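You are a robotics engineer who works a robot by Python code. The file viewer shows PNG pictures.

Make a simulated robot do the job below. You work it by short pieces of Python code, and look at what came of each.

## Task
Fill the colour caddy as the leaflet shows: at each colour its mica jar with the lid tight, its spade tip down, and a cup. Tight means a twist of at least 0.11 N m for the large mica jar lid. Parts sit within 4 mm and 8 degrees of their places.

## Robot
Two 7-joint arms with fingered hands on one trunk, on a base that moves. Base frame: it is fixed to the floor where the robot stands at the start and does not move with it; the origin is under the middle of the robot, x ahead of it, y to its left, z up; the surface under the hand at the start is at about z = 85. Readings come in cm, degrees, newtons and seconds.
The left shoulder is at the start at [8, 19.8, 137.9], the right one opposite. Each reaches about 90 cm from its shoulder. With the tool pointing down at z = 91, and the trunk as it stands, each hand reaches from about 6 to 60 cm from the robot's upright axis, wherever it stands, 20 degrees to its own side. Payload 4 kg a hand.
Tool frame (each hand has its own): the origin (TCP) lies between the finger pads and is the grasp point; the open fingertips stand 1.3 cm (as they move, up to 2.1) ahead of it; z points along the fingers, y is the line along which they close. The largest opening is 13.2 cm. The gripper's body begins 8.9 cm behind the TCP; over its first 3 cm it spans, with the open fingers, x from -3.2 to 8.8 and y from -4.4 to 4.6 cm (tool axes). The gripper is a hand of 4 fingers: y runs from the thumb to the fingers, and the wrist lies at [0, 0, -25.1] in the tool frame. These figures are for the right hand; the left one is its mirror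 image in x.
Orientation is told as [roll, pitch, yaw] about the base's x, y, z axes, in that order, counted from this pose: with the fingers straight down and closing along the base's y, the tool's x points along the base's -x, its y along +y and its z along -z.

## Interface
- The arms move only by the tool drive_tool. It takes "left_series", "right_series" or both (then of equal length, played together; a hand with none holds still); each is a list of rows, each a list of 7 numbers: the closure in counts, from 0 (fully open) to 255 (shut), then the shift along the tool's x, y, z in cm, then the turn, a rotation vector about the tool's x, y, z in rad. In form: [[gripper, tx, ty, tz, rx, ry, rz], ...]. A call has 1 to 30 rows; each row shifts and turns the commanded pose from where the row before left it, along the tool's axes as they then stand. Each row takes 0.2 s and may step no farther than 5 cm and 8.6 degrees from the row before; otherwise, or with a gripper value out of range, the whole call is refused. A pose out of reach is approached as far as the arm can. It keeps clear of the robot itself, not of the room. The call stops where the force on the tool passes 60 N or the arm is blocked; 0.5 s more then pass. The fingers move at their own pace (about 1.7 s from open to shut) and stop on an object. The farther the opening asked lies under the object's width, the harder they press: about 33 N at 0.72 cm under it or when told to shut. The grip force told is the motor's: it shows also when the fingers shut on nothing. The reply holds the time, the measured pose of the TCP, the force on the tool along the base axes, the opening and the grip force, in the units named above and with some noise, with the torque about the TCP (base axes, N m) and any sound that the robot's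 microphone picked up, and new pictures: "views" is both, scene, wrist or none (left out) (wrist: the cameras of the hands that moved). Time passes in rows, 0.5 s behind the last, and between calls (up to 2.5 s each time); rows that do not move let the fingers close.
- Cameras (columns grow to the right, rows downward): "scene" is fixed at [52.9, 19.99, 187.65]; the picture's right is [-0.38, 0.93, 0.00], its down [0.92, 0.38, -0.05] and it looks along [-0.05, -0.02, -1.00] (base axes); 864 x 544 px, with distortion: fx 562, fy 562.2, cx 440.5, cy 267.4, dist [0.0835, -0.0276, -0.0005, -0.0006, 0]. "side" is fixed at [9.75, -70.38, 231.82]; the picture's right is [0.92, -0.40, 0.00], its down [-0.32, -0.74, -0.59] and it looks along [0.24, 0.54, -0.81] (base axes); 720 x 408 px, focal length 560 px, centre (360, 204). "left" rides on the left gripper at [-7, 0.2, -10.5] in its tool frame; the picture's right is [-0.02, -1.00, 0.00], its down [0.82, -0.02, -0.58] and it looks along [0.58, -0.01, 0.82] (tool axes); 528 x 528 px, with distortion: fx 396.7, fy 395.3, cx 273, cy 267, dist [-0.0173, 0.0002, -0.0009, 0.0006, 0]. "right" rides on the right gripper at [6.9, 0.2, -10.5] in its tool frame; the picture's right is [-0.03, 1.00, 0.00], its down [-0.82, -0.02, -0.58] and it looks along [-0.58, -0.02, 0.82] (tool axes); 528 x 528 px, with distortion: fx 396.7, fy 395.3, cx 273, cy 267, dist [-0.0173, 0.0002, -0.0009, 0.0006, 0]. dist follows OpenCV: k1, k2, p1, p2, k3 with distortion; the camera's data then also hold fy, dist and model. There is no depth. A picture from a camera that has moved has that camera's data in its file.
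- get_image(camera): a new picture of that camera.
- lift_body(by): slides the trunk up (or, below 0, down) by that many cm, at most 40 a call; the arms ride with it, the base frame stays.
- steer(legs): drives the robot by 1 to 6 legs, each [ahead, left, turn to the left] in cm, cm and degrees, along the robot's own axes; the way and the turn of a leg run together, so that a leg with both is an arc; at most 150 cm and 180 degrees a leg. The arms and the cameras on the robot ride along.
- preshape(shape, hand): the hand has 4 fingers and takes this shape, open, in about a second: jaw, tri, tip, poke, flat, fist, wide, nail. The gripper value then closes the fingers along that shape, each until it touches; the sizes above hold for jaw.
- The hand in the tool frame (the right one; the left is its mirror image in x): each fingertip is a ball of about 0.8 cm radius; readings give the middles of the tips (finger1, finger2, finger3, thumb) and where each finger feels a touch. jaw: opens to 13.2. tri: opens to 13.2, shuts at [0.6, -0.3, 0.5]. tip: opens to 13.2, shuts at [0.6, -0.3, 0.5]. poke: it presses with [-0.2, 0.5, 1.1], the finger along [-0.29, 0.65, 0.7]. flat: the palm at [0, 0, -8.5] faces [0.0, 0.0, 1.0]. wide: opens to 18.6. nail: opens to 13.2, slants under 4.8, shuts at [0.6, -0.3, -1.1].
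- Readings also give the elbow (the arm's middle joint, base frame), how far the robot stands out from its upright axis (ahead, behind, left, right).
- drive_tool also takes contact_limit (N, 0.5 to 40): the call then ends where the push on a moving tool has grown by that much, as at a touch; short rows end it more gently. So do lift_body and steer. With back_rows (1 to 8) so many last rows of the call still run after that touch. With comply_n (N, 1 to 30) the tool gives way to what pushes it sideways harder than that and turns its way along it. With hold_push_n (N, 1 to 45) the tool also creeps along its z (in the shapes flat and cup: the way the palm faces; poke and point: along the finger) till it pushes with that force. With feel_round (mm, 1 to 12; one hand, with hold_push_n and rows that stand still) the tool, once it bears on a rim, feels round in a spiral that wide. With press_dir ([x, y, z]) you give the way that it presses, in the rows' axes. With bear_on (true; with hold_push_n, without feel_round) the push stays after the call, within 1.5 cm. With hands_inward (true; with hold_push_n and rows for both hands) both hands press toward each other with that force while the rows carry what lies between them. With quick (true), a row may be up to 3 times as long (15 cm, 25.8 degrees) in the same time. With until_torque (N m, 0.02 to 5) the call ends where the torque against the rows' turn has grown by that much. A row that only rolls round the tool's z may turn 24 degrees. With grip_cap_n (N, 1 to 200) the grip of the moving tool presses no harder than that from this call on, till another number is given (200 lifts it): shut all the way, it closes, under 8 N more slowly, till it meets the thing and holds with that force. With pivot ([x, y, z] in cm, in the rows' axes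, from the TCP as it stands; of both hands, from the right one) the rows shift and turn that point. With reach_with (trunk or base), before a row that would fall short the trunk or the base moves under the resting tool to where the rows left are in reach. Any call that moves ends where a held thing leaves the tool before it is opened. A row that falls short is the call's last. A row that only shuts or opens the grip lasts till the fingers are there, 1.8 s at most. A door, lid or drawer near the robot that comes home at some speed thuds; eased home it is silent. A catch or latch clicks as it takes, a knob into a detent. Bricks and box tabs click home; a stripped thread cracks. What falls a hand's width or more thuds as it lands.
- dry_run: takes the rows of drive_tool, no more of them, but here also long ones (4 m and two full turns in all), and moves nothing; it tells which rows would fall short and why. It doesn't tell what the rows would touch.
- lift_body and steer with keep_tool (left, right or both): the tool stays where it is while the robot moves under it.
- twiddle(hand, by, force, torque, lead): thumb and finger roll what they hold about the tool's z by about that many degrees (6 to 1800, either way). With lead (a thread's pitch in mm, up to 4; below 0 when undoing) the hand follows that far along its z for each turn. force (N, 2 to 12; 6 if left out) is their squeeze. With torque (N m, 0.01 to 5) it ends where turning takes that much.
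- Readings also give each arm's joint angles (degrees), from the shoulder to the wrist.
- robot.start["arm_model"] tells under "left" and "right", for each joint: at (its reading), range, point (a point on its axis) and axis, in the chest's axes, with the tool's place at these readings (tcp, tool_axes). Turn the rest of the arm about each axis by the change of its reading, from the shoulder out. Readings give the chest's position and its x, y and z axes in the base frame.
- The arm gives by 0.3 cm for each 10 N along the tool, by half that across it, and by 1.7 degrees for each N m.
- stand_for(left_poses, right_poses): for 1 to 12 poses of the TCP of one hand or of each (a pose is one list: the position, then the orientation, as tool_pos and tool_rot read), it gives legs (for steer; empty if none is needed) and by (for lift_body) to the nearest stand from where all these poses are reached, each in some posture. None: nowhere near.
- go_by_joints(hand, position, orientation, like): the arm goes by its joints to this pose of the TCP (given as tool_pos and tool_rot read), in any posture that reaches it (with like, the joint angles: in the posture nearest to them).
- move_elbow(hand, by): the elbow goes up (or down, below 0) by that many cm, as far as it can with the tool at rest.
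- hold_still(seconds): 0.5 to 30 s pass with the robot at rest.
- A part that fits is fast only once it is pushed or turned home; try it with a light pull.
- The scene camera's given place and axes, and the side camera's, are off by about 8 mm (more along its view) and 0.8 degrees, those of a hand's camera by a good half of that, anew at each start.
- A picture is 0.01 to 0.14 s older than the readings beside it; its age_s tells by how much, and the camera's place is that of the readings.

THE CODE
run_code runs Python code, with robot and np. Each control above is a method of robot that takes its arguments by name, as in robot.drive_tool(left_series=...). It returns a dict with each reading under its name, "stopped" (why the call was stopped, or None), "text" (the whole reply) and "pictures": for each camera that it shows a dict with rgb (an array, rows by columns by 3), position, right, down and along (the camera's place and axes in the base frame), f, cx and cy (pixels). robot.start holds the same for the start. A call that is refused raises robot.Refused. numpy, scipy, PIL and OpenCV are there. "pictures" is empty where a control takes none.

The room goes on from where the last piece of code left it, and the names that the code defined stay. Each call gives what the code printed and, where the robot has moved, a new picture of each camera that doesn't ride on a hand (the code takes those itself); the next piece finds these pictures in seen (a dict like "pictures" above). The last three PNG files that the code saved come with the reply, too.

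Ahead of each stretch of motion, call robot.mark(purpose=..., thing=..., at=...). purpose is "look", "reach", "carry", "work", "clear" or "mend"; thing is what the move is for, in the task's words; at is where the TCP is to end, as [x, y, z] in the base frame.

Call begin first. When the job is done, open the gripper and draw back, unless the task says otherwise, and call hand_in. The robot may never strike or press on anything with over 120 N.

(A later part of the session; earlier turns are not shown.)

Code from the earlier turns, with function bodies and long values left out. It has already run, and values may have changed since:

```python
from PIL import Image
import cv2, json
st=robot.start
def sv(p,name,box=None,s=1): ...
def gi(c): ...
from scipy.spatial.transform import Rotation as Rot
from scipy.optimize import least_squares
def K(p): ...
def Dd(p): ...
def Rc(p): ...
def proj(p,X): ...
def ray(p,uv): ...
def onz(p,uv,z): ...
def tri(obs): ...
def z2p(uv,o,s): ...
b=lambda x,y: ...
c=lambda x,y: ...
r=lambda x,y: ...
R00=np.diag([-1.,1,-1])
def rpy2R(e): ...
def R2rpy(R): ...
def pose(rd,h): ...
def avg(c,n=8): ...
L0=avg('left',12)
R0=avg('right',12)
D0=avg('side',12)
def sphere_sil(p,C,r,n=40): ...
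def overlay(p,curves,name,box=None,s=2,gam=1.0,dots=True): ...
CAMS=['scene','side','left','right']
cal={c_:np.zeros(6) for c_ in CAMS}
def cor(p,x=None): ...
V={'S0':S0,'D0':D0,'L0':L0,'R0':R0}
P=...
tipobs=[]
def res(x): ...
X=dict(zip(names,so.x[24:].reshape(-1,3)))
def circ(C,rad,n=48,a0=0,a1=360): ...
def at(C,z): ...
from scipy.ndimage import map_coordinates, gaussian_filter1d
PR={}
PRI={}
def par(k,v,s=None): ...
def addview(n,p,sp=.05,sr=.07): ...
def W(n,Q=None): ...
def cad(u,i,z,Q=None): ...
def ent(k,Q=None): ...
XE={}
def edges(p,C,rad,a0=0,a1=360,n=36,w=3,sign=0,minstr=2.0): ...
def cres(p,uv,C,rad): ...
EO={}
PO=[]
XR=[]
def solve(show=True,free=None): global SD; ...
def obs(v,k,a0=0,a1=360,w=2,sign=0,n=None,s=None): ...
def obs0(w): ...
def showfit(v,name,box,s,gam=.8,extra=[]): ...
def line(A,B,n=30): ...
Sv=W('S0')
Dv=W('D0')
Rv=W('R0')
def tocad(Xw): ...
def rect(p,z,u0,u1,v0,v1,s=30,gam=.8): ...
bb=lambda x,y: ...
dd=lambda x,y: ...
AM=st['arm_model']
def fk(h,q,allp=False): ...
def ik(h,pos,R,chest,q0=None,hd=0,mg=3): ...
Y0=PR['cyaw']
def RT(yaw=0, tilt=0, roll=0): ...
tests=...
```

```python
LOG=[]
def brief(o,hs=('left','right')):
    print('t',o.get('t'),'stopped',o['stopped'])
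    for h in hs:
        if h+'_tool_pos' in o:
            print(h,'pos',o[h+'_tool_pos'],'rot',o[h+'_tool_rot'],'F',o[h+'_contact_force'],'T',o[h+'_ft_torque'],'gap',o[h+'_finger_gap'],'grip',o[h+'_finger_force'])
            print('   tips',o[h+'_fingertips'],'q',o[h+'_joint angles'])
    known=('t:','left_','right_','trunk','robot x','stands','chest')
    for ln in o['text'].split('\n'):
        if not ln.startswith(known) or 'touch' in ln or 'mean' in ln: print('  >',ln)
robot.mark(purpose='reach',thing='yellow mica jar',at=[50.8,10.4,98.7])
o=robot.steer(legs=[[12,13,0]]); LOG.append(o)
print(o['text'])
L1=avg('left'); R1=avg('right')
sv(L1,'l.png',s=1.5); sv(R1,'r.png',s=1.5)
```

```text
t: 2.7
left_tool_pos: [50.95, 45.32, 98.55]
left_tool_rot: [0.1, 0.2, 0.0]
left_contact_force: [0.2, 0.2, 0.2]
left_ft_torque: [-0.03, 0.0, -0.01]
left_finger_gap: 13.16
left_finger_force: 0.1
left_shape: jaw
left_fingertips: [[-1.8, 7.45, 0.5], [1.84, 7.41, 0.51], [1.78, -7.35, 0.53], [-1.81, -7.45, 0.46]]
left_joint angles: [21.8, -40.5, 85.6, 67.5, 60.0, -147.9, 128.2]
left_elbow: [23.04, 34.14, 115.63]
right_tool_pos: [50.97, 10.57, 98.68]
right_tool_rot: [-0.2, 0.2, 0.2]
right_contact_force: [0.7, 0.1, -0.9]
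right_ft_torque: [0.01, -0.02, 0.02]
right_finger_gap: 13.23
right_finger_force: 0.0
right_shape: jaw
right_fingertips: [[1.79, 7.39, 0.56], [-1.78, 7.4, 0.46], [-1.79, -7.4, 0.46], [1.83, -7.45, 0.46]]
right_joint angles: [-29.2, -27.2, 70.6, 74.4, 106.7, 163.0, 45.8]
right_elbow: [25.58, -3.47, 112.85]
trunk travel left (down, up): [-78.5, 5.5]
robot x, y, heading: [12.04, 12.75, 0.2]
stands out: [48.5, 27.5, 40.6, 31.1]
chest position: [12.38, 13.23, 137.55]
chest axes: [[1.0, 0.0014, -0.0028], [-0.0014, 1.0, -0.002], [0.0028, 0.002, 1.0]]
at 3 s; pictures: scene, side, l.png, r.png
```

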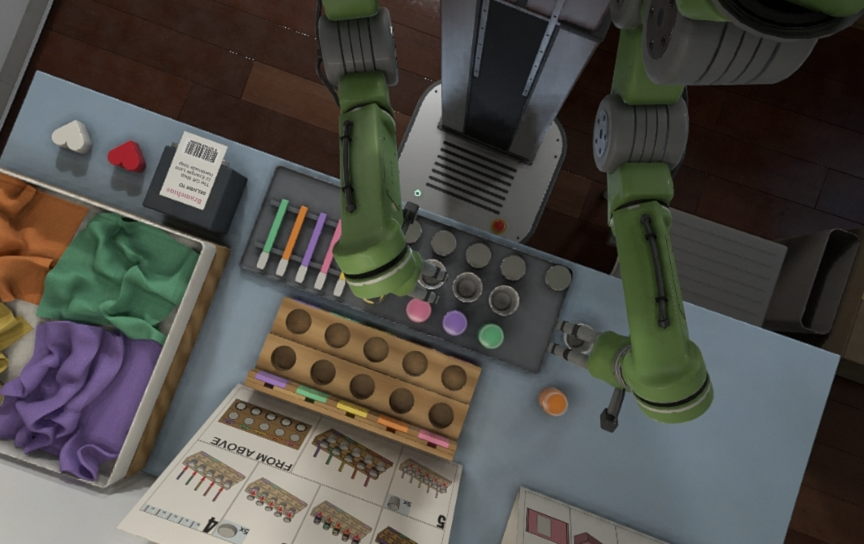

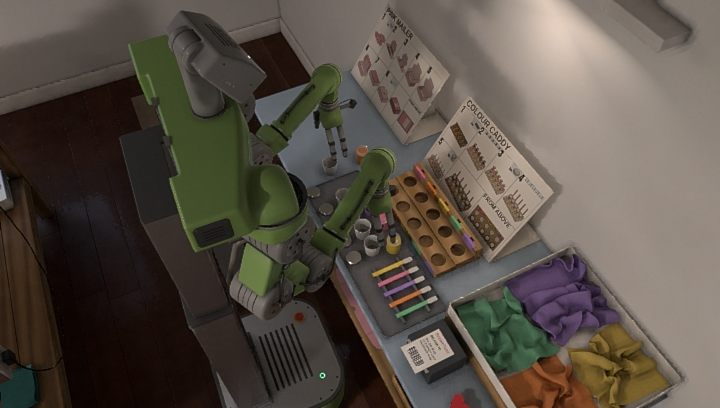

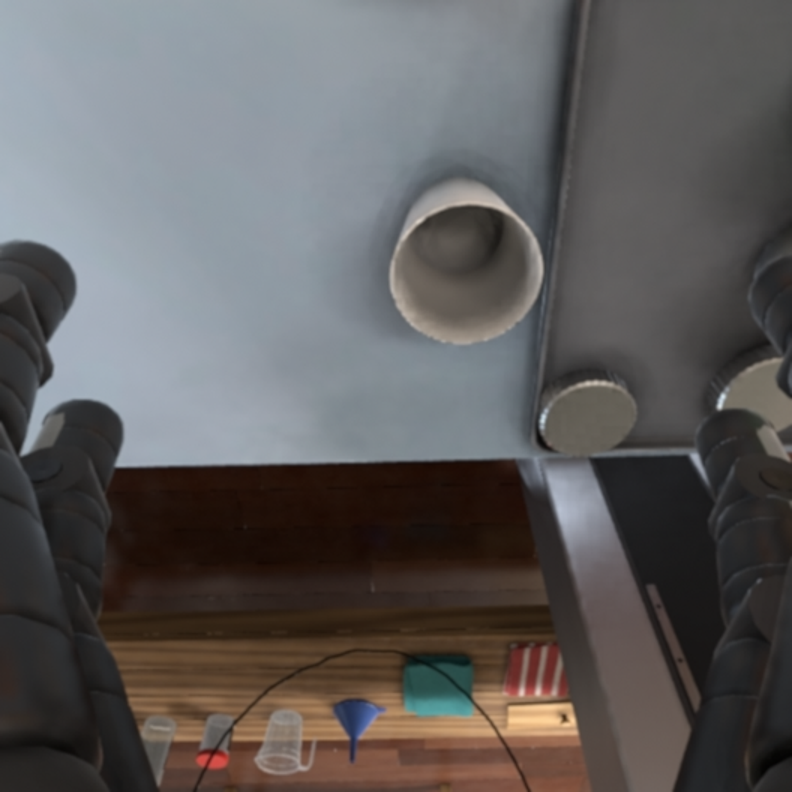

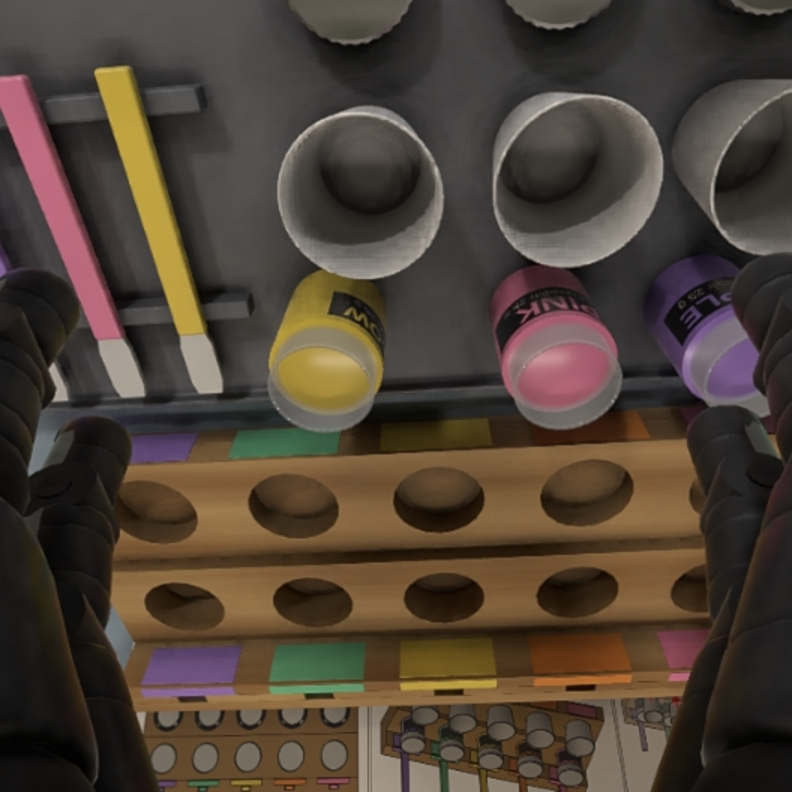

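```python
addview('L1',L1); addview('R1',R1)
par('zbf',86.0,.5)
XE.update({f'b{i}b':(lambda Q,i=i:(cad(0,i,Q['zbf'],Q),Q['rb'])) for i in range(5)})
for k in('R0','f0b'),('R0','f1b'),('R0','f2b'),('R0','c0'),('R0','l0'): EO.pop(k,None)
def obs1(w):
    for i in range(4):
        obs('R1',f'b{i}',w=w,sign=1)
        if i: obs('R1',f'f{i}',w=w,sign=1)
    obs('R1','f2b',-45,45,w=w+1,sign=-1); obs('R1','b2b',-35,35,w=w+1,sign=-1)
    for k in('c0','c1'): obs('R1',k,-95,95,w=w,sign=-1)
    for k in('l0','l1'): obs('R1',k,-35,35,w=w,sign=-1)
    obs('R1','jY',-80,80,w=w,sign=-1); obs('R1','jP',-80,80,w=w,sign=-1)
    obs('L1','c4',100,270,w=w+1); obs('L1','l4',120,230,w=w,sign=-1)
    obs('S0','c4',w=1.5,sign=-1); obs('S0','jO',-40,130,w=1.5,sign=-1);obs('S0','jOb',180,270,w=1.5)
for w in(4,2):
    obs1(w); solve(w==2)
showfit('R1','a.png',(160,0,500,470),3,extra=[circ(*ent(k)) for k in('jYs','jYb','jPs','jPb','c0b','c1b')])
showfit('L1','b.png',(240,100,440,320),4,extra=[circ(*ent(k)) for k in('c4b','l4b')])
print({k:round(PR[k],2) for k in PR if k[:3] in('R0_','R1_','L0_','L1_')})
```

```text
cost 58.06130526265524 scene0=0.04(0.30) scene1=-0.02(0.35) scene2=0.83(0.18) scene3=0.62(0.21) scene4=-0.47(0.17) scene5=-0.18(0.11) side0=-0.01(0.48) side1=0.22(0.47) side2=0.33(0.39) side3=0.13(0.15) side4=0.26(0.16) side5=-0.18(0.15) left0=0.01(0.09) left1=0.14(0.08) left2=0.45(0.08) left3=0.04(0.23) left4=0.15(0.22) left5=0.05(0.17) right0=0.09(0.05) right1=-0.09(0.06) right2=0.15(0.07) right3=0.19(0.15) right4=0.05(0.10) right5=-0.30(0.10) cx=71.39(0.08) cy=12.16(0.07) cyaw=2.70(0.12) pitch=7.21(0.02) df=-6.62(0.02) ds=4.52(0.07) zf=87.77(0.09) zb=88.56(0.10) zs=91.58(0.20) rf=2.23(0.01) rb=2.17(0.01) zff=86.02(0.11) zt=85.58(0.09) zl=86.43(0.10) rl=2.24(0.01) zj=91.57(0.08) rn=1.91(0.02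) rj=2.09(0.02) zc=90.29(0.09) rc=2.61(0.01) rcb=2.02(0.04) dtray=0.09(0.13) zsh=90.37(0.35) jYx=55.55(0.06) jYy=7.51(0.05) jOx=61.18(0.09) jOy=43.35(0.09) jGx=54.92(0.06) jGy=29.32(0.07) jPx=55.53(0.06) jPy=16.13(0.05) jVx=55.21(0.06) jVy=22.72(0.06) c0x=49.37(0.05) c0y=9.21(0.04) c1x=49.06(0.05) c1y=15.83(0.05) c2x=48.74(0.06) c2y=22.42(0.05) c3x=48.44(0.06) c3y=29.03(0.06) c4x=49.46(0.07) c4y=43.42(0.07) l0x=43.18(0.05) l0y=8.93(0.05) l1x=42.88(0.05) l1y=15.55(0.05) l2x=42.59(0.05) l2y=22.14(0.05) l3x=42.26(0.05) l3y=28.75(0.04) l4x=40.85(0.06) l4y=36.80(0.06) zbf=86.04(0.12)
{'L0_0': np.float64(-0.01), 'L0_1': np.float64(0.06), 'L0_2': np.float64(0.02), 'L0_3': np.float64(-0.04), 'L0_4': np.float64(-0.0), 'L0_5': np.float64(0.01), 'R0_0': np.float64(0.0), 'R0_1': np.float64(-0.0), 'R0_2': np.float64(0.02), 'R0_3': np.float64(0.0), 'R0_4': np.float64(-0.01), 'R0_5': np.float64(0.02), 'L1_0': np.float64(0.01), 'L1_1': np.float64(-0.05), 'L1_2': np.float64(-0.01), 'L1_3': np.float64(0.04), 'L1_4': np.float64(0.01), 'L1_5': np.float64(-0.01), 'R1_0': np.float64(-0.0), 'R1_1': np.float64(-0.0), 'R1_2': np.float64(-0.01), 'R1_3': np.float64(0.0), 'R1_4': np.float64(0.01), 'R1_5': np.float64(-0.03)}
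at 3 s; pictures: a.png, b.png
```

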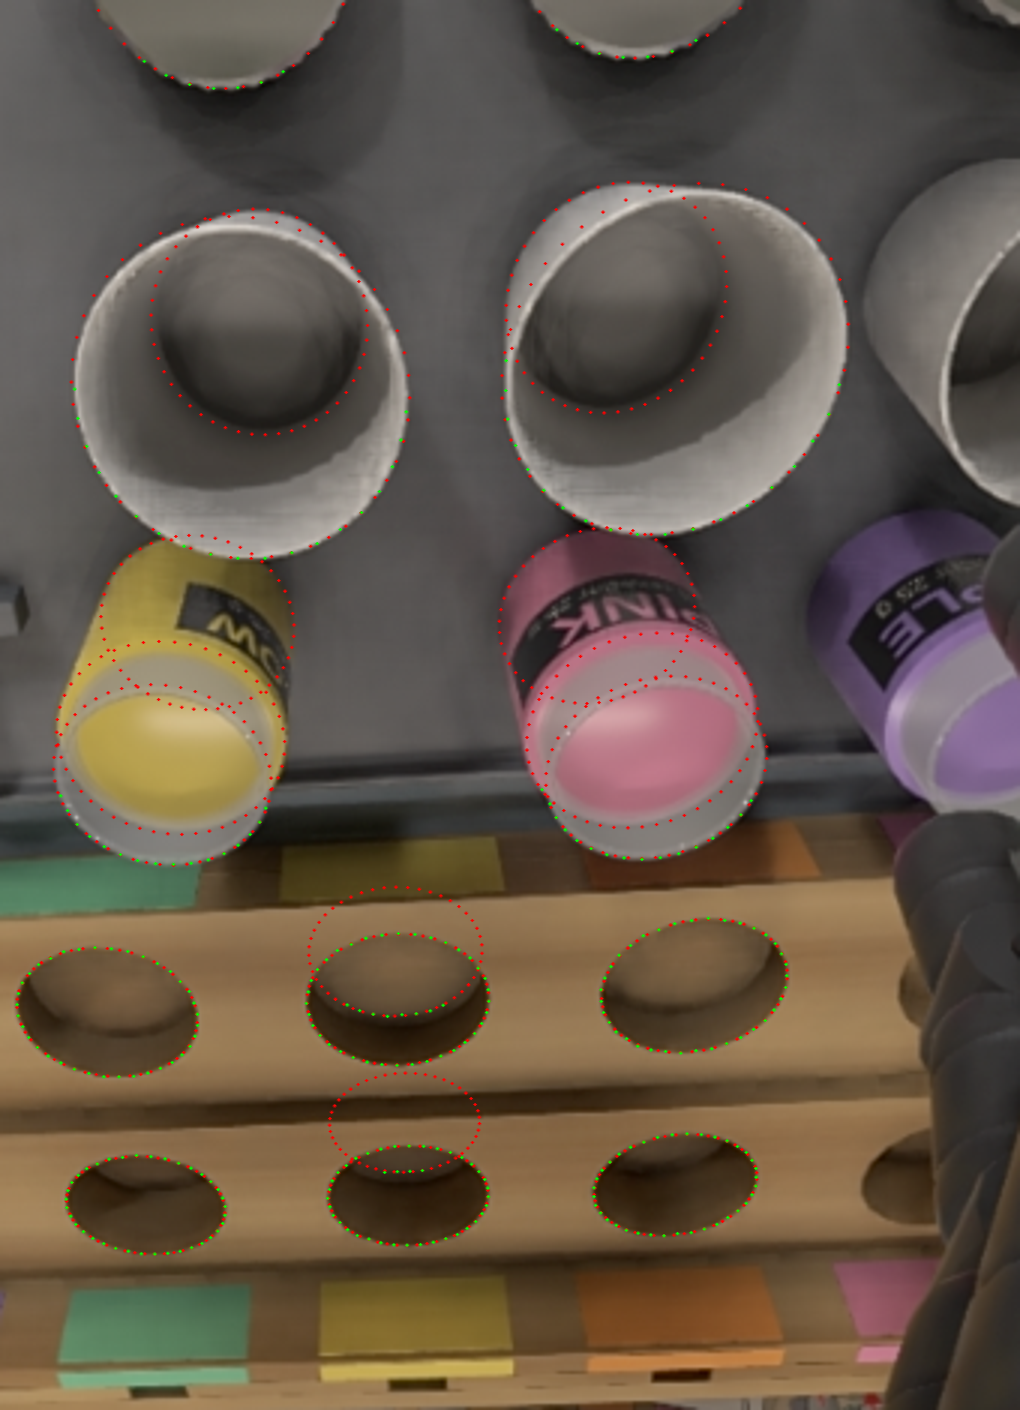

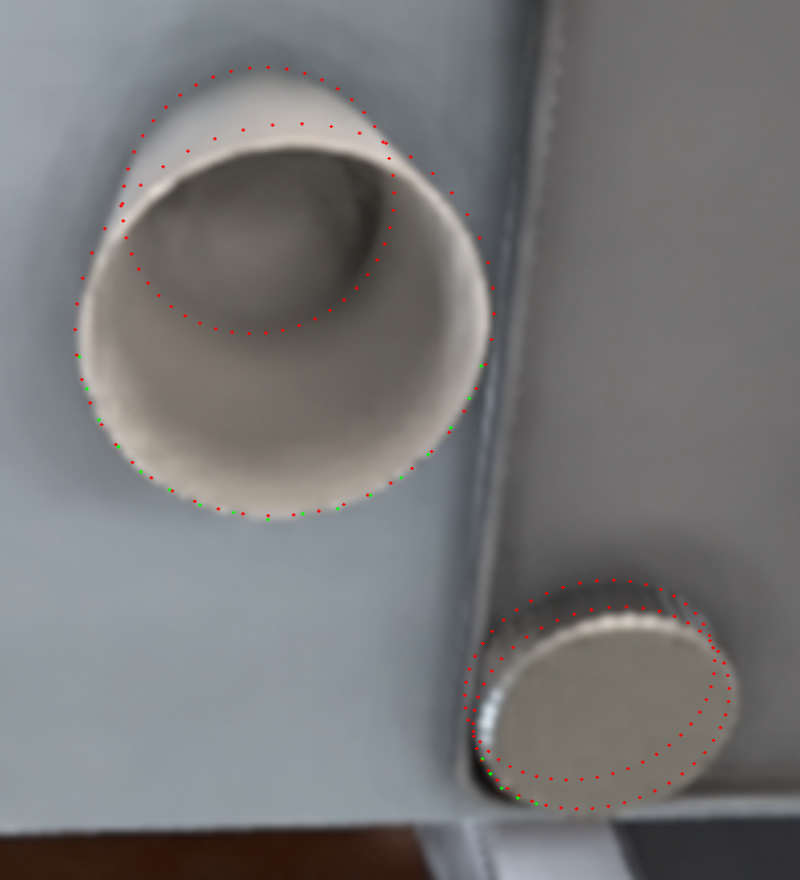

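```python
for h,p in (('left',L1),('right',R1)):
    t,R=pose(o,h); print(h,(p['position']-t)@R, np.round(Rc(p)@R,4).tolist())
print(o['pictures'].keys())
# nominal mounts (mirror images)
Mr=np.array([[-0.0254,0.9997,0.0],[-0.816,-0.0207,-0.5776],[-0.5774,-0.0147,0.8163]]); u_,_,v_=np.linalg.svd(Mr); Mr=u_@v_
Ml=Mr*np.array([[1,-1,1],[-1,1,1],[-1,1,1]])
MOUNT={'right':(np.array([6.95,.2,-10.47]),Mr),'left':(np.array([-6.95,.2,-10.47]),Ml)}
def tcp_of(p):
    m,M=MOUNT[p['cam']]; R=Rc(p).T@M; return p['position']-R@m,R
for p in(L0,L1,R0,R1): t,R=tcp_of(p); print(p['cam'],t,R2rpy(R))
from scipy.spatial.transform import Slerp
cmd={}; grip={'left':0,'right':0}
def sync(h,o,p=None):
    t,R=pose(o,h)
    if p is not None:
        t2,R2=tcp_of(p); t=(t+t2)/2; R=Rot.from_matrix([R,R2]).mean().as_matrix()
    cmd[h]=(t,R)
sync('left',o,L1); sync('right',o,R1)
def G(gap): return int(np.clip(round(255*(1-gap/13.2)),0,255))
def path(h,vias,R=None,g=None,v=3.5,rad=3.,rspan=(0,1),gspan=(0,.6),n=None,start=None,wmax=7.5,ramp=3):
    p0,R0_=cmd[h] if start is None else start[1:]; g0=grip[h] if start is None else start[0]
    P_=[np.array(p0,float)]+[np.array(x,float) for x in vias]; pts=[P_[0]]
    for i in range(1,len(P_)-1):
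        a,b_,c_=P_[i-1],P_[i],P_[i+1]; rr=rad[i-1] if hasattr(rad,'__len__') else rad
        la,lb=np.linalg.norm(b_-a),np.linalg.norm(c_-b_)
        A=b_+(a-b_)/la*min(rr,la*(.5 if i>1 else .95)); B=b_+(c_-b_)/lb*min(rr,lb*(.5 if i<len(P_)-2 else .95))
        for s in np.linspace(0,1,12): pts.append((1-s)**2*A+2*s*(1-s)*b_+s*s*B)
    pts.append(P_[-1]); pts=np.array(pts); cs=np.r_[0,np.cumsum(np.linalg.norm(np.diff(pts,axis=0),axis=1)+1e-9)]
    R=R0_ if R is None else R; g=g0 if g is None else g
    rv=Rot.from_matrix(R0_.T@R).as_rotvec() if np.shape(R)==(3,3) else np.radians(R)
    N=n or 1
    while True:
        w=np.minimum(np.minimum(np.arange(1,N+1),np.arange(N,0,-1)),ramp).astype(float); s=np.cumsum(w)/w.sum()
        fr=np.clip((s-rspan[0])/(rspan[1]-rspan[0]),0,1)
        if n or (w.max()/w.sum()*cs[-1]<=v and np.diff(np.r_[0,fr]).max()*np.degrees(np.linalg.norm(rv))<=wmax): break
        N+=1
    fg=np.clip((s-gspan[0])/(gspan[1]-gspan[0]),0,1)
    return [(int(round(g0+(g-g0)*fg[i])),np.array([np.interp(s[i]*cs[-1],cs,pts[:,k]) for k in range(3)]),R0_@Rot.from_rotvec(rv*fr[i]).as_matrix()) for i in range(N)]
def rows_of(h,ps):
    p,R=cmd[h]; out=[]
    for g,q,S in ps:
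        out.append([int(g)]+[float(x) for x in R.T@(q-p)]+[float(x) for x in Rot.from_matrix(R.T@S).as_rotvec()]); p,R=q,S
    return out
def still(h,n=1,g=None,last=None):
    g0,p,R=(grip[h],)+cmd[h] if last is None else last
    return [(g0 if g is None else g,p,R)]*n
def dry(**ps):
    r_=robot.dry_run(**{h+'_series':rows_of(h,p) for h,p in ps.items()}); print(r_['text'])
def run(show=True,left=None,right=None,**kw):
    ps={h:p for h,p in(('left',left),('right',right)) if p}
    N=max(len(p) for p in ps.values()); ps={h:p+[p[-1]]*(N-len(p)) for h,p in ps.items()}
    kw.setdefault('views','none')
    o=robot.drive_tool(**{h+'_series':rows_of(h,p) for h,p in ps.items()},**kw); LOG.append(o)
    for h,p in ps.items():
        grip[h]=p[-1][0]; cmd[h]=p[-1][1:]
        t,R=pose(o,h)
        if show: print(h,'rows',N,'err',t-cmd[h][0],np.degrees(Rot.from_matrix(R@cmd[h][1].T).as_rotvec()))
        if o['stopped'] or 'hold_push_n' in kw: sync(h,o)
    if show: brief(o,list(ps))
    return o
def xy(k,z): return np.array([PR[k+'x'],PR[k+'y'],z])
RD=RT(Y0)
pp=path('right',[xy('jY',97.5),xy('jY',94.0)],RD,G(5.2),v=2.5,rad=3)
print(len(pp)); dry(right=pp)
```

```text
left [ -6.79   0.31 -10.57] [[-0.0256, -0.9997, -0.0034], [0.8163, -0.0189, -0.5773], [0.577, -0.0176, 0.8165]]
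right [  7.01   0.26 -10.39] [[-0.028, 0.9996, -0.0018], [-0.8161, -0.0239, -0.5774], [-0.5772, -0.0147, 0.8165]]
dict_keys(['scene'])
left [38.96 32.21 98.59] [ 0.11 -0.09 -0.11]
left [50.8  45.39 98.65] [-0.1   0.17  0.01]
right [38.72 -2.6  98.68] [-0.    0.03 -0.  ]
right [50.91 10.63 98.59] [-0.1   0.21  0.05]
6
every row is in reach
right fingertips at the last pose, as now bent (base frame): [[53.2, 14.6, 93.6], [56.8, 14.8, 93.6], [57.4, 0.0, 93.6], [53.8, -0.2, 93.6]]
at 3 s; pictures: scene, side
```

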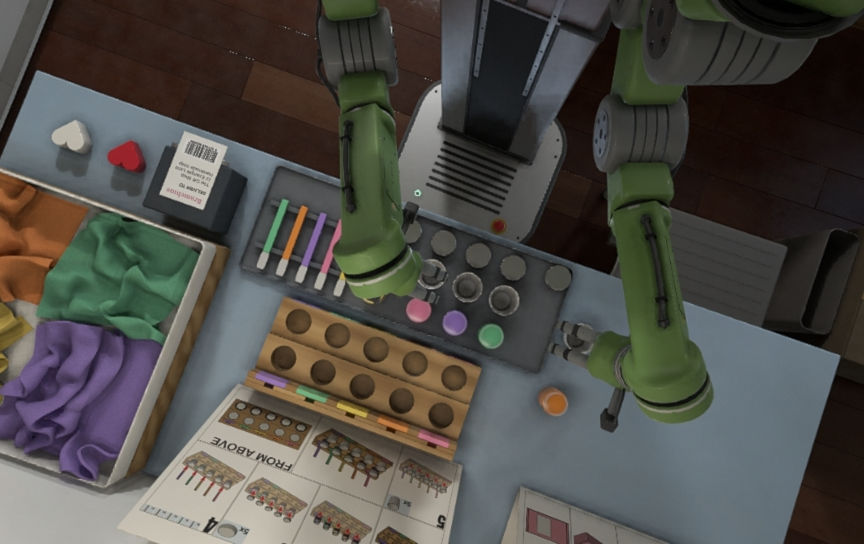

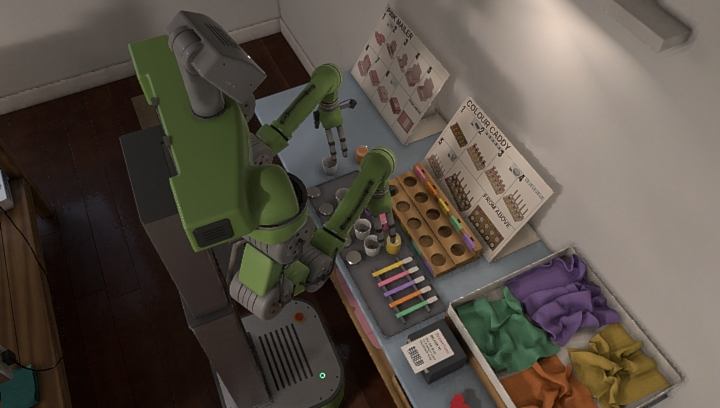

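```python
robot.mark(purpose='reach',thing='yellow mica jar',at=list(xy('jY',90.9)))
o=run(right=pp)
R2=avg('right'); print(tcp_of(R2)[0],R2rpy(tcp_of(R2)[1]))
overlay(W(R2),[circ(*ent(k)) for k in('jY','jYb','jP','c0','f2','b2')],'a.png',s=2)
```

```text
right rows 6 err [-0.11 -0.23  0.16] [ 0.2  -0.09 -0.19]
t 5.0 stopped None
right pos [55.44, 7.28, 94.16] rot [0.2, -0.1, 2.4] F [0.5, 0.3, -0.5] T [0.01, 0.04, -0.01] gap 5.08 grip 0.0
   tips [[1.83, 3.35, 0.45], [-1.81, 3.3, 0.6], [-1.82, -3.29, 0.56], [1.76, -3.45, 0.52]] q [-21.5, -17.0, 54.9, 75.0, 120.1, 147.9, 49.2]
  > right joints allow a turn about the tool's z of: [130.0, -240.0]
[55.22  7.35 94.08] [ 0.26 -0.1   2.42]
at 5 s; pictures: scene, side, a.png
```

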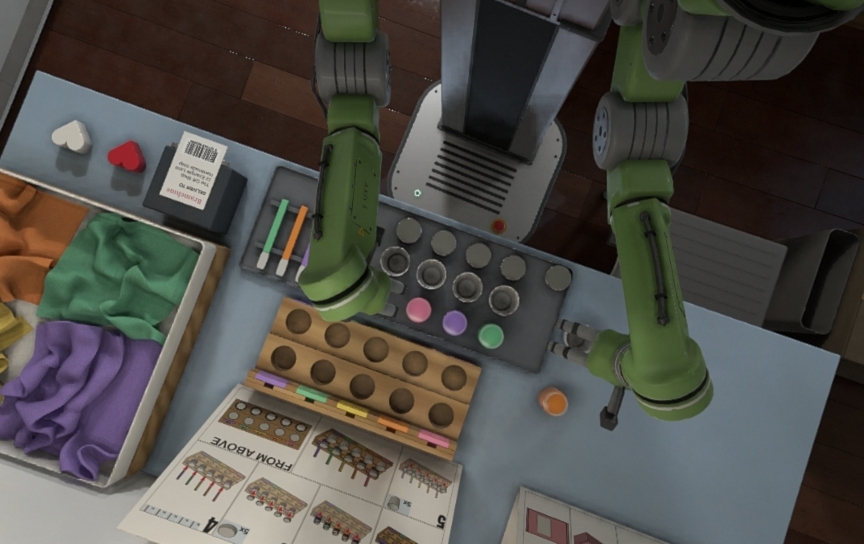

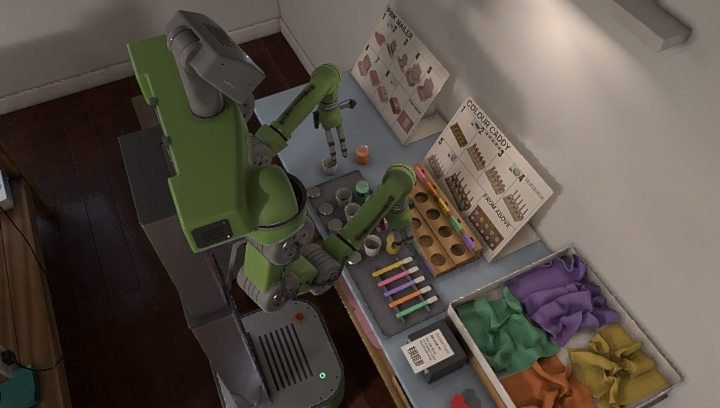

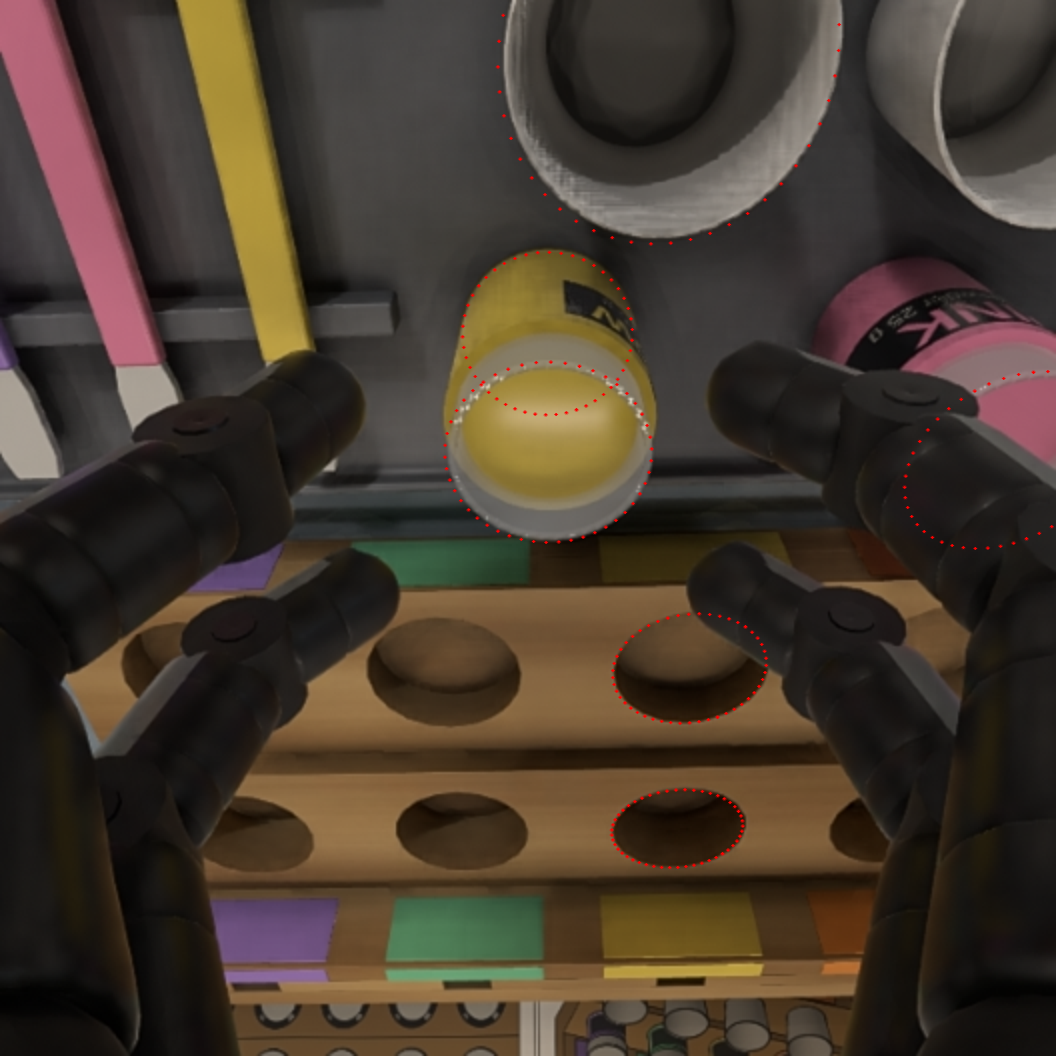

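```python
print(o['chest position'],o['chest axes'],o['robot x, y, heading'])
addview('R2',R2)
def obs2(w):
    for i in(1,2): obs('R2',f'b{i}',w=w,sign=1)
    obs('R2','f1',w=w,sign=1)
    obs('R2','c0',-95,95,w=w+2,sign=-1); obs('R2','jY',-80,80,w=w,sign=-1); obs('R2','jYb',120,240,w=w,sign=-1); obs('R2','jPb',170,260,w=w,sign=-1)
# rims seen from the fixed cameras get their own apparent radius
par('dcS',.06,.05); par('dlS',.02,.05); par('dbS',0,.03)
_ent=ent
def ent(k,Q=None):
    Q=PR if Q is None else Q
    if k[-1]=='*':
        C,r_=_ent(k[:-1],Q); return C,r_+Q[{'c':'dcS','l':'dlS','b':'dbS','f':'dbS'}[k[0]]]
    return _ent(k,Q)
for (v,k) in list(EO):
    if v in('S0','D0') and k[0] in 'clbf' and len(k)==2: EO[(v,k+'*')]=EO.pop((v,k))
for w in(3,2):
    obs2(w); obs1(w); EO.pop(('S0','c4')); solve(w==2)
print({k:float(round(PR[k],2)) for k in PR if k[:3] in('R0_','R1_','R2_')})
def onplane_tool(p,uv,ax,val,pw=None):
    t,R=tcp_of(p); q=W(p); d=ray(q,uv)@R; c0=(q['position']-t)@R
    return c0+d*((val-c0[ax])/d[:,ax])[:,None]
h2=lambda x,y:z2p((x,y),(0,0),2)
print('knuckle near',onplane_tool(R2,[h2(202,420),h2(911,397),h2(135,437),h2(978,410),h2(272,432),h2(845,385)],0,2.65))
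print('knuckle far',onplane_tool(R2,[h2(233,626),h2(852,616),h2(100,803)],0,-.95))
t,R=tcp_of(R2)
overlay(W('R2'),[sphere_sil(W('R2'),t+R@np.array([sx*1.8,sy*3.35,.5]),.8) for sx in(1,-1) for sy in(1,-1)]+[circ(*ent(k)) for k in('jY','jYb','jYs','c0','b2','b2b')],'a.png',(40,60,500,450),3,.55)
```

```text
[12.1, 13.04, 137.71] [[1.0, 0.0013, -0.0014], [-0.0013, 1.0, -0.0005], [0.0014, 0.0005, 1.0]] [12.03, 12.74, 0.2]
cost 59.502904617058434 scene0=-0.10(0.29) scene1=0.00(0.34) scene2=0.77(0.18) scene3=0.63(0.20) scene4=-0.39(0.17) scene5=-0.22(0.11) side0=-0.01(0.48) side1=0.24(0.47) side2=0.33(0.39) side3=0.14(0.15) side4=0.26(0.16) side5=-0.22(0.15) left0=0.02(0.09) left1=0.14(0.08) left2=0.46(0.08) left3=0.01(0.22) left4=0.14(0.22) left5=0.06(0.17) right0=0.08(0.05) right1=-0.09(0.05) right2=0.16(0.07) right3=0.12(0.14) right4=0.07(0.09) right5=-0.30(0.10) cx=71.40(0.08) cy=12.18(0.06) cyaw=2.73(0.11) pitch=7.21(0.01) df=-6.62(0.02) ds=4.52(0.07) zf=87.79(0.08) zb=88.60(0.09) zs=91.61(0.20) rf=2.24(0.01) rb=2.18(0.01) zff=86.04(0.10) zt=85.59(0.08) zl=86.47(0.10) rl=2.23(0.01) zj=91.59(0.08) rn=1.89(0.02) rj=2.09(0.01) zc=90.43(0.09) rc=2.55(0.02) rcb=2.02(0.04) dtray=0.10(0.12) zsh=90.42(0.33) jYx=55.57(0.06) jYy=7.52(0.05) jOx=61.18(0.08) jOy=43.39(0.09) jGx=54.92(0.06) jGy=29.33(0.07) jPx=55.55(0.06) jPy=16.15(0.05) jVx=55.21(0.06) jVy=22.73(0.06) c0x=49.37(0.05) c0y=9.22(0.04) c1x=49.07(0.05) c1y=15.82(0.04) c2x=48.75(0.05) c2y=22.42(0.05) c3x=48.44(0.06) c3y=29.03(0.06) c4x=49.45(0.07) c4y=43.42(0.07) l0x=43.19(0.05) l0y=8.94(0.05) l1x=42.88(0.05) l1y=15.55(0.05) l2x=42.58(0.05) l2y=22.15(0.05) l3x=42.25(0.05) l3y=28.75(0.04) l4x=40.85(0.06) l4y=36.79(0.06) zbf=86.07(0.12) dcS=0.07(0.02) dlS=0.00(0.01) dbS=-0.01(0.01)
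{'R0_0': 0.01, 'R0_1': -0.02, 'R0_2': 0.01, 'R0_3': 0.01, 'R0_4': 0.0, 'R0_5': 0.0, 'R1_0': 0.01, 'R1_1': -0.03, 'R1_2': -0.04, 'R1_3': -0.01, 'R1_4': 0.02, 'R1_5': -0.04, 'R2_0': -0.02, 'R2_1': 0.04, 'R2_2': 0.03, 'R2_3': -0.0, 'R2_4': -0.02, 'R2_5': 0.03}
knuckle near [[ 2.65 -3.99 -1.69]
 [ 2.65  4.63 -1.41]
 [ 2.65 -4.64 -2.1 ]
 [ 2.65  5.28 -1.79]
 [ 2.65 -3.04 -2.04]
 [ 2.65  3.94 -1.03]]
knuckle far [[-0.95 -4.62 -1.38]
 [-0.95  4.65 -1.34]
 [-0.95 -5.19 -4.52]]
at 5 s; pictures: a.png
```

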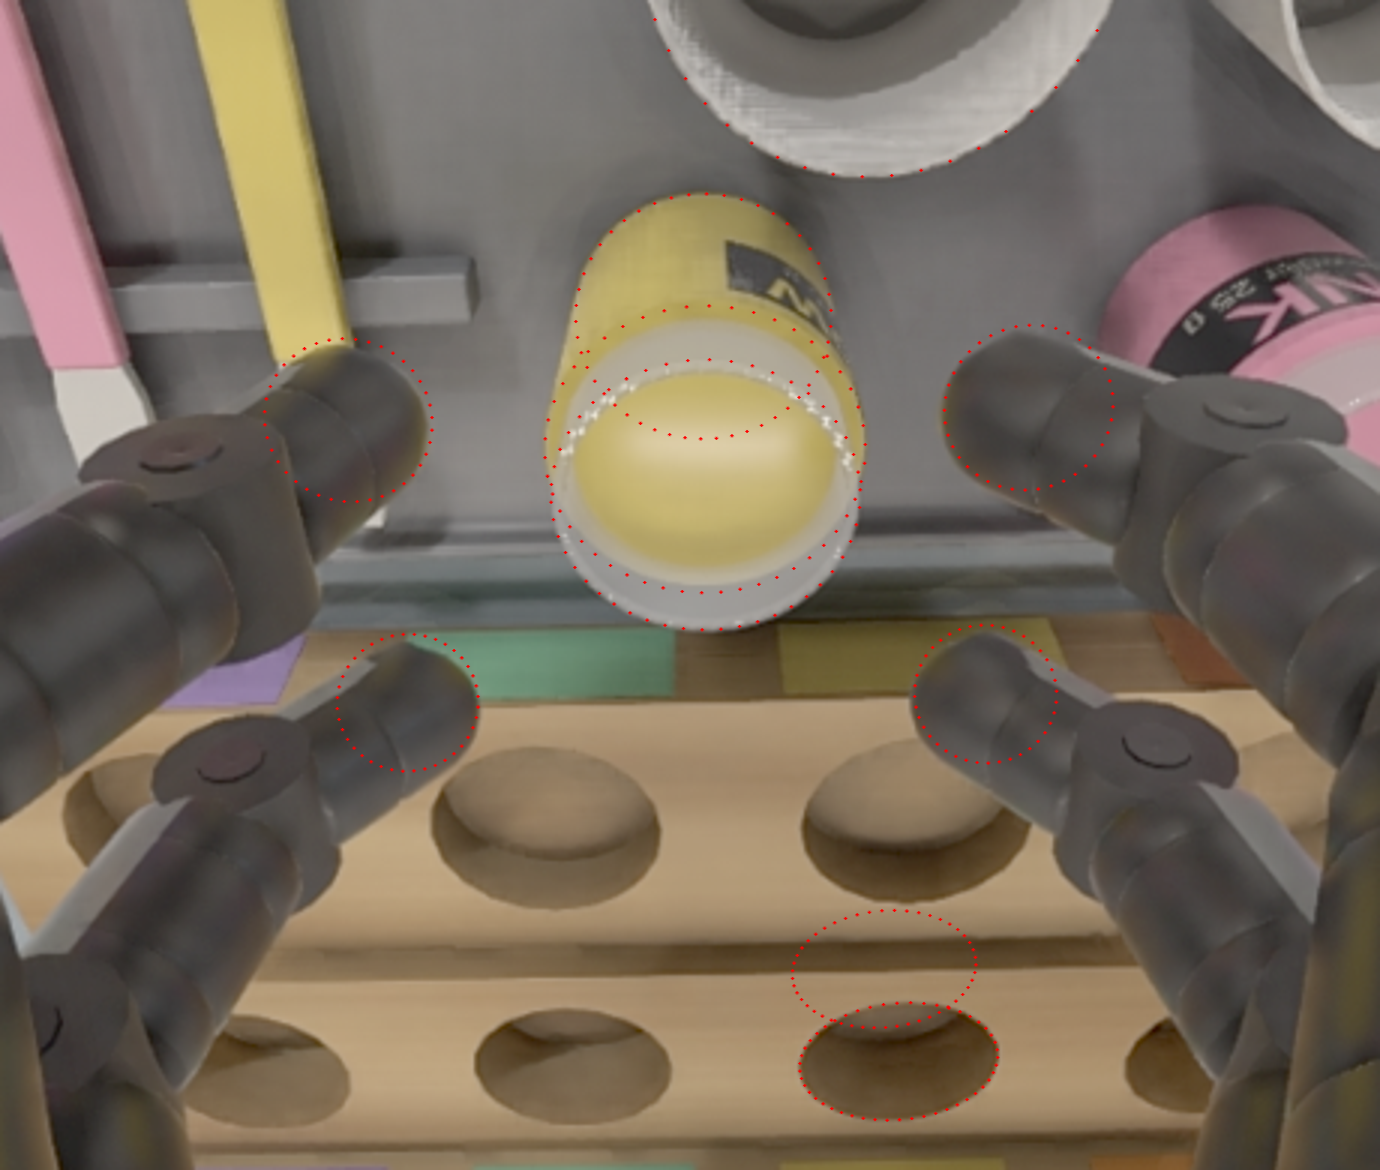

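```python
def resync(h,o,p,w=.75):
    t,R=pose(o,h); t2,R2=tcp_of(p); cmd[h]=(t*(1-w)+t2*w,Rot.from_matrix([R,R2]).mean([1-w,w]).as_matrix())
resync('right',o,R2)
pp=path('right',[xy('jY',91.55)],RD,G(4.2),n=4)
pp+=still('right',1,last=pp[-1])+still('right',1,255,pp[-1])
o=run(right=pp,grip_cap_n=14)
R3=avg('right'); print(tcp_of(R3)[0],R2rpy(tcp_of(R3)[1]),cmd['right'][0])
print(o['text'])
overlay(W(R3),[circ(*ent(k)) for k in('jY','jYb','jP','c0','f2','b2')],'a.png',s=2)
```

```text
right rows 6 err [ 0.02 -0.    0.07] [-0.29 -0.11  0.21]
t 7.9 stopped None
right pos [55.59, 7.52, 91.62] rot [-0.3, -0.1, 2.8] F [0.8, 0.4, 0.5] T [-0.01, -0.04, -0.01] gap 1.81 grip 9.4
   tips [[1.8, 1.55, 0.5], [-1.79, 1.64, 0.46], [-1.7, -1.7, 0.5], [1.92, -1.53, 0.43]] q [-22.0, -14.4, 48.5, 75.9, 124.2, 142.0, 53.6]
  > left_mean force: [0.04, -0.09, -0.14]
  > right_mean force: [-0.03, 0.11, 0.06]
  > right_touch: [[1.44, 1.5, 1.35], [-1.41, 1.36, 1.29], [-1.43, -1.59, 1.3], [1.54, -1.28, 0.33]]
  > right joints allow a turn about the tool's z of: [130.0, -240.0]
[55.53  7.52 91.49] [-0.26 -0.16  2.77] [55.57  7.52 91.55]
t: 7.9
left_tool_pos: [50.82, 45.2, 98.73]
left_tool_rot: [0.1, -0.1, 0.0]
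left_contact_force: [0.3, -1.0, 0.3]
left_mean force: [0.04, -0.09, -0.14]
left_ft_torque: [-0.02, 0.04, 0.01]
left_finger_gap: 13.16
left_finger_force: 0.3
left_shape: jaw
left_fingertips: [[-1.8, 7.45, 0.5], [1.84, 7.41, 0.51], [1.78, -7.35, 0.53], [-1.81, -7.45, 0.46]]
left_joint angles: [21.8, -40.3, 84.9, 67.9, 59.6, -147.4, 127.8]
left_elbow: [23.03, 34.06, 115.84]
right_tool_pos: [55.59, 7.52, 91.62]
right_tool_rot: [-0.3, -0.1, 2.8]
right_contact_force: [0.8, 0.4, 0.5]
right_mean force: [-0.03, 0.11, 0.06]
right_ft_torque: [-0.01, -0.04, -0.01]
right_finger_gap: 1.81
right_finger_force: 9.4
right_shape: jaw
right_fingertips: [[1.8, 1.55, 0.5], [-1.79, 1.64, 0.46], [-1.7, -1.7, 0.5], [1.92, -1.53, 0.43]]
right_touch: [[1.44, 1.5, 1.35], [-1.41, 1.36, 1.29], [-1.43, -1.59, 1.3], [1.54, -1.28, 0.33]]
right_joint angles: [-22.0, -14.4, 48.5, 75.9, 124.2, 142.0, 53.6]
right_elbow: [27.6, -3.41, 109.79]
right joints allow a turn about the tool's z of: [130.0, -240.0]
trunk travel left (down, up): [-78.8, 5.2]
robot x, y, heading: [12.03, 12.74, 0.2]
stands out: [49.4, 27.5, 40.5, 28.5]
chest position: [12.11, 13.05, 137.71]
chest axes: [[1.0, 0.0013, -0.0015], [-0.0013, 1.0, -0.0006], [0.0015, 0.0006, 1.0]]
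at 8 s; pictures: scene, side, a.png
```

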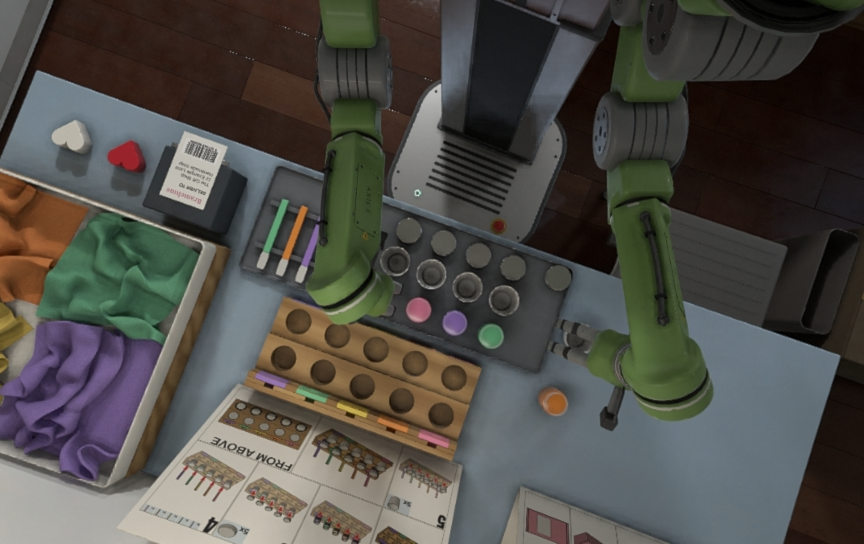

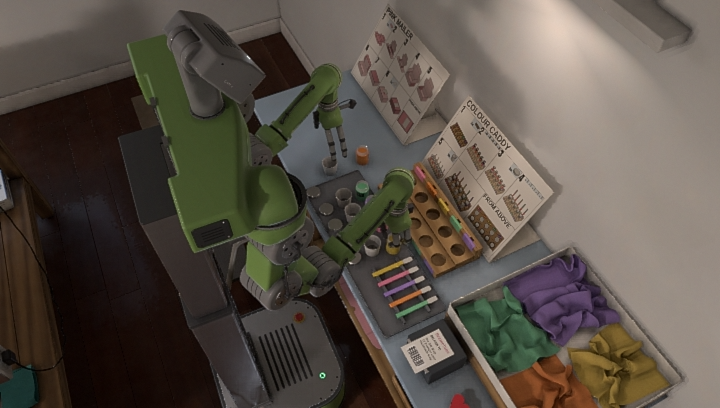

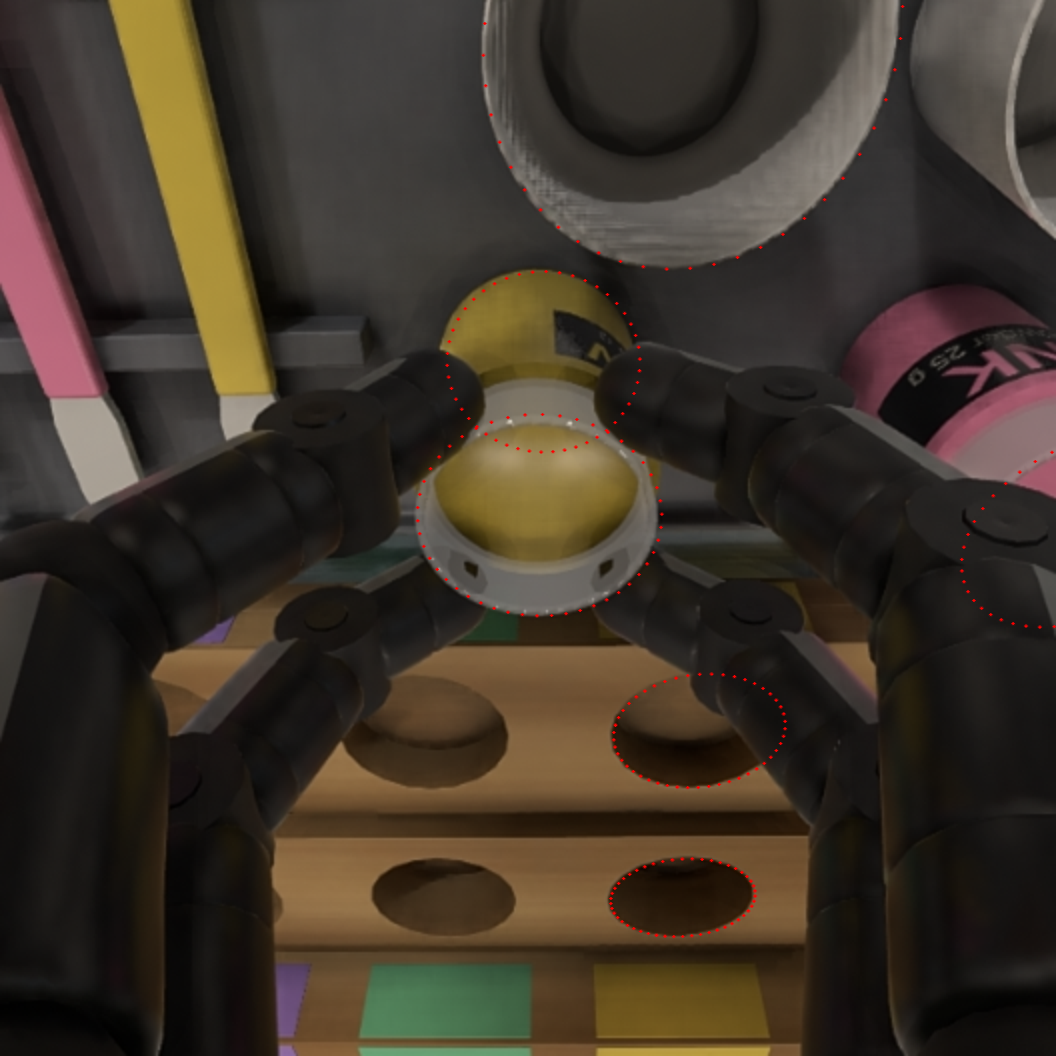

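```python
robot.mark(purpose='carry',thing='yellow mica jar',at=list(cad(0,2,92.0)))
pp=path('right',[xy('jY',96.3),cad(0,2,96.3),cad(0,2,95.1)],RD,v=2.8,rad=[2.5,3])
o=run(right=pp)
R4=avg('right'); t,R=tcp_of(R4); print(t,R2rpy(R),cmd['right'][0])
overlay(W(R4),[circ(*ent(k)) for k in('b1','b2','b3','f2')]+[circ(t-[0,0,5.92],2.09),circ(t+[0,0,.08],1.89)],'a.png',s=2)
```

```text
right rows 10 err [-0.1   0.14  0.08] [-0.2   0.09  0.31]
t 10.4 stopped None
right pos [71.3, 12.32, 95.18] rot [-0.2, 0.1, 2.9] F [0.3, -0.8, -1.3] T [-0.03, -0.01, 0.0] gap 1.82 grip 13.9
   tips [[1.8, 1.55, 0.5], [-1.75, 1.41, 0.36], [-1.7, -1.7, 0.5], [1.92, -1.53, 0.43]] q [-20.4, 29.1, 26.9, 47.5, 132.6, 130.2, 60.5]
  > right_touch: [[1.39, 1.54, 1.26], [-1.42, 1.15, 0.54], [-1.43, -1.53, 1.28], [1.51, -1.09, 0.54]]
  > right joints allow a turn about the tool's z of: [110.0, -240.0]
[71.33 12.3  95.01] [-0.36 -0.02  2.78] [71.4  12.18 95.1 ]
at 10 s; pictures: scene, side, a.png
```

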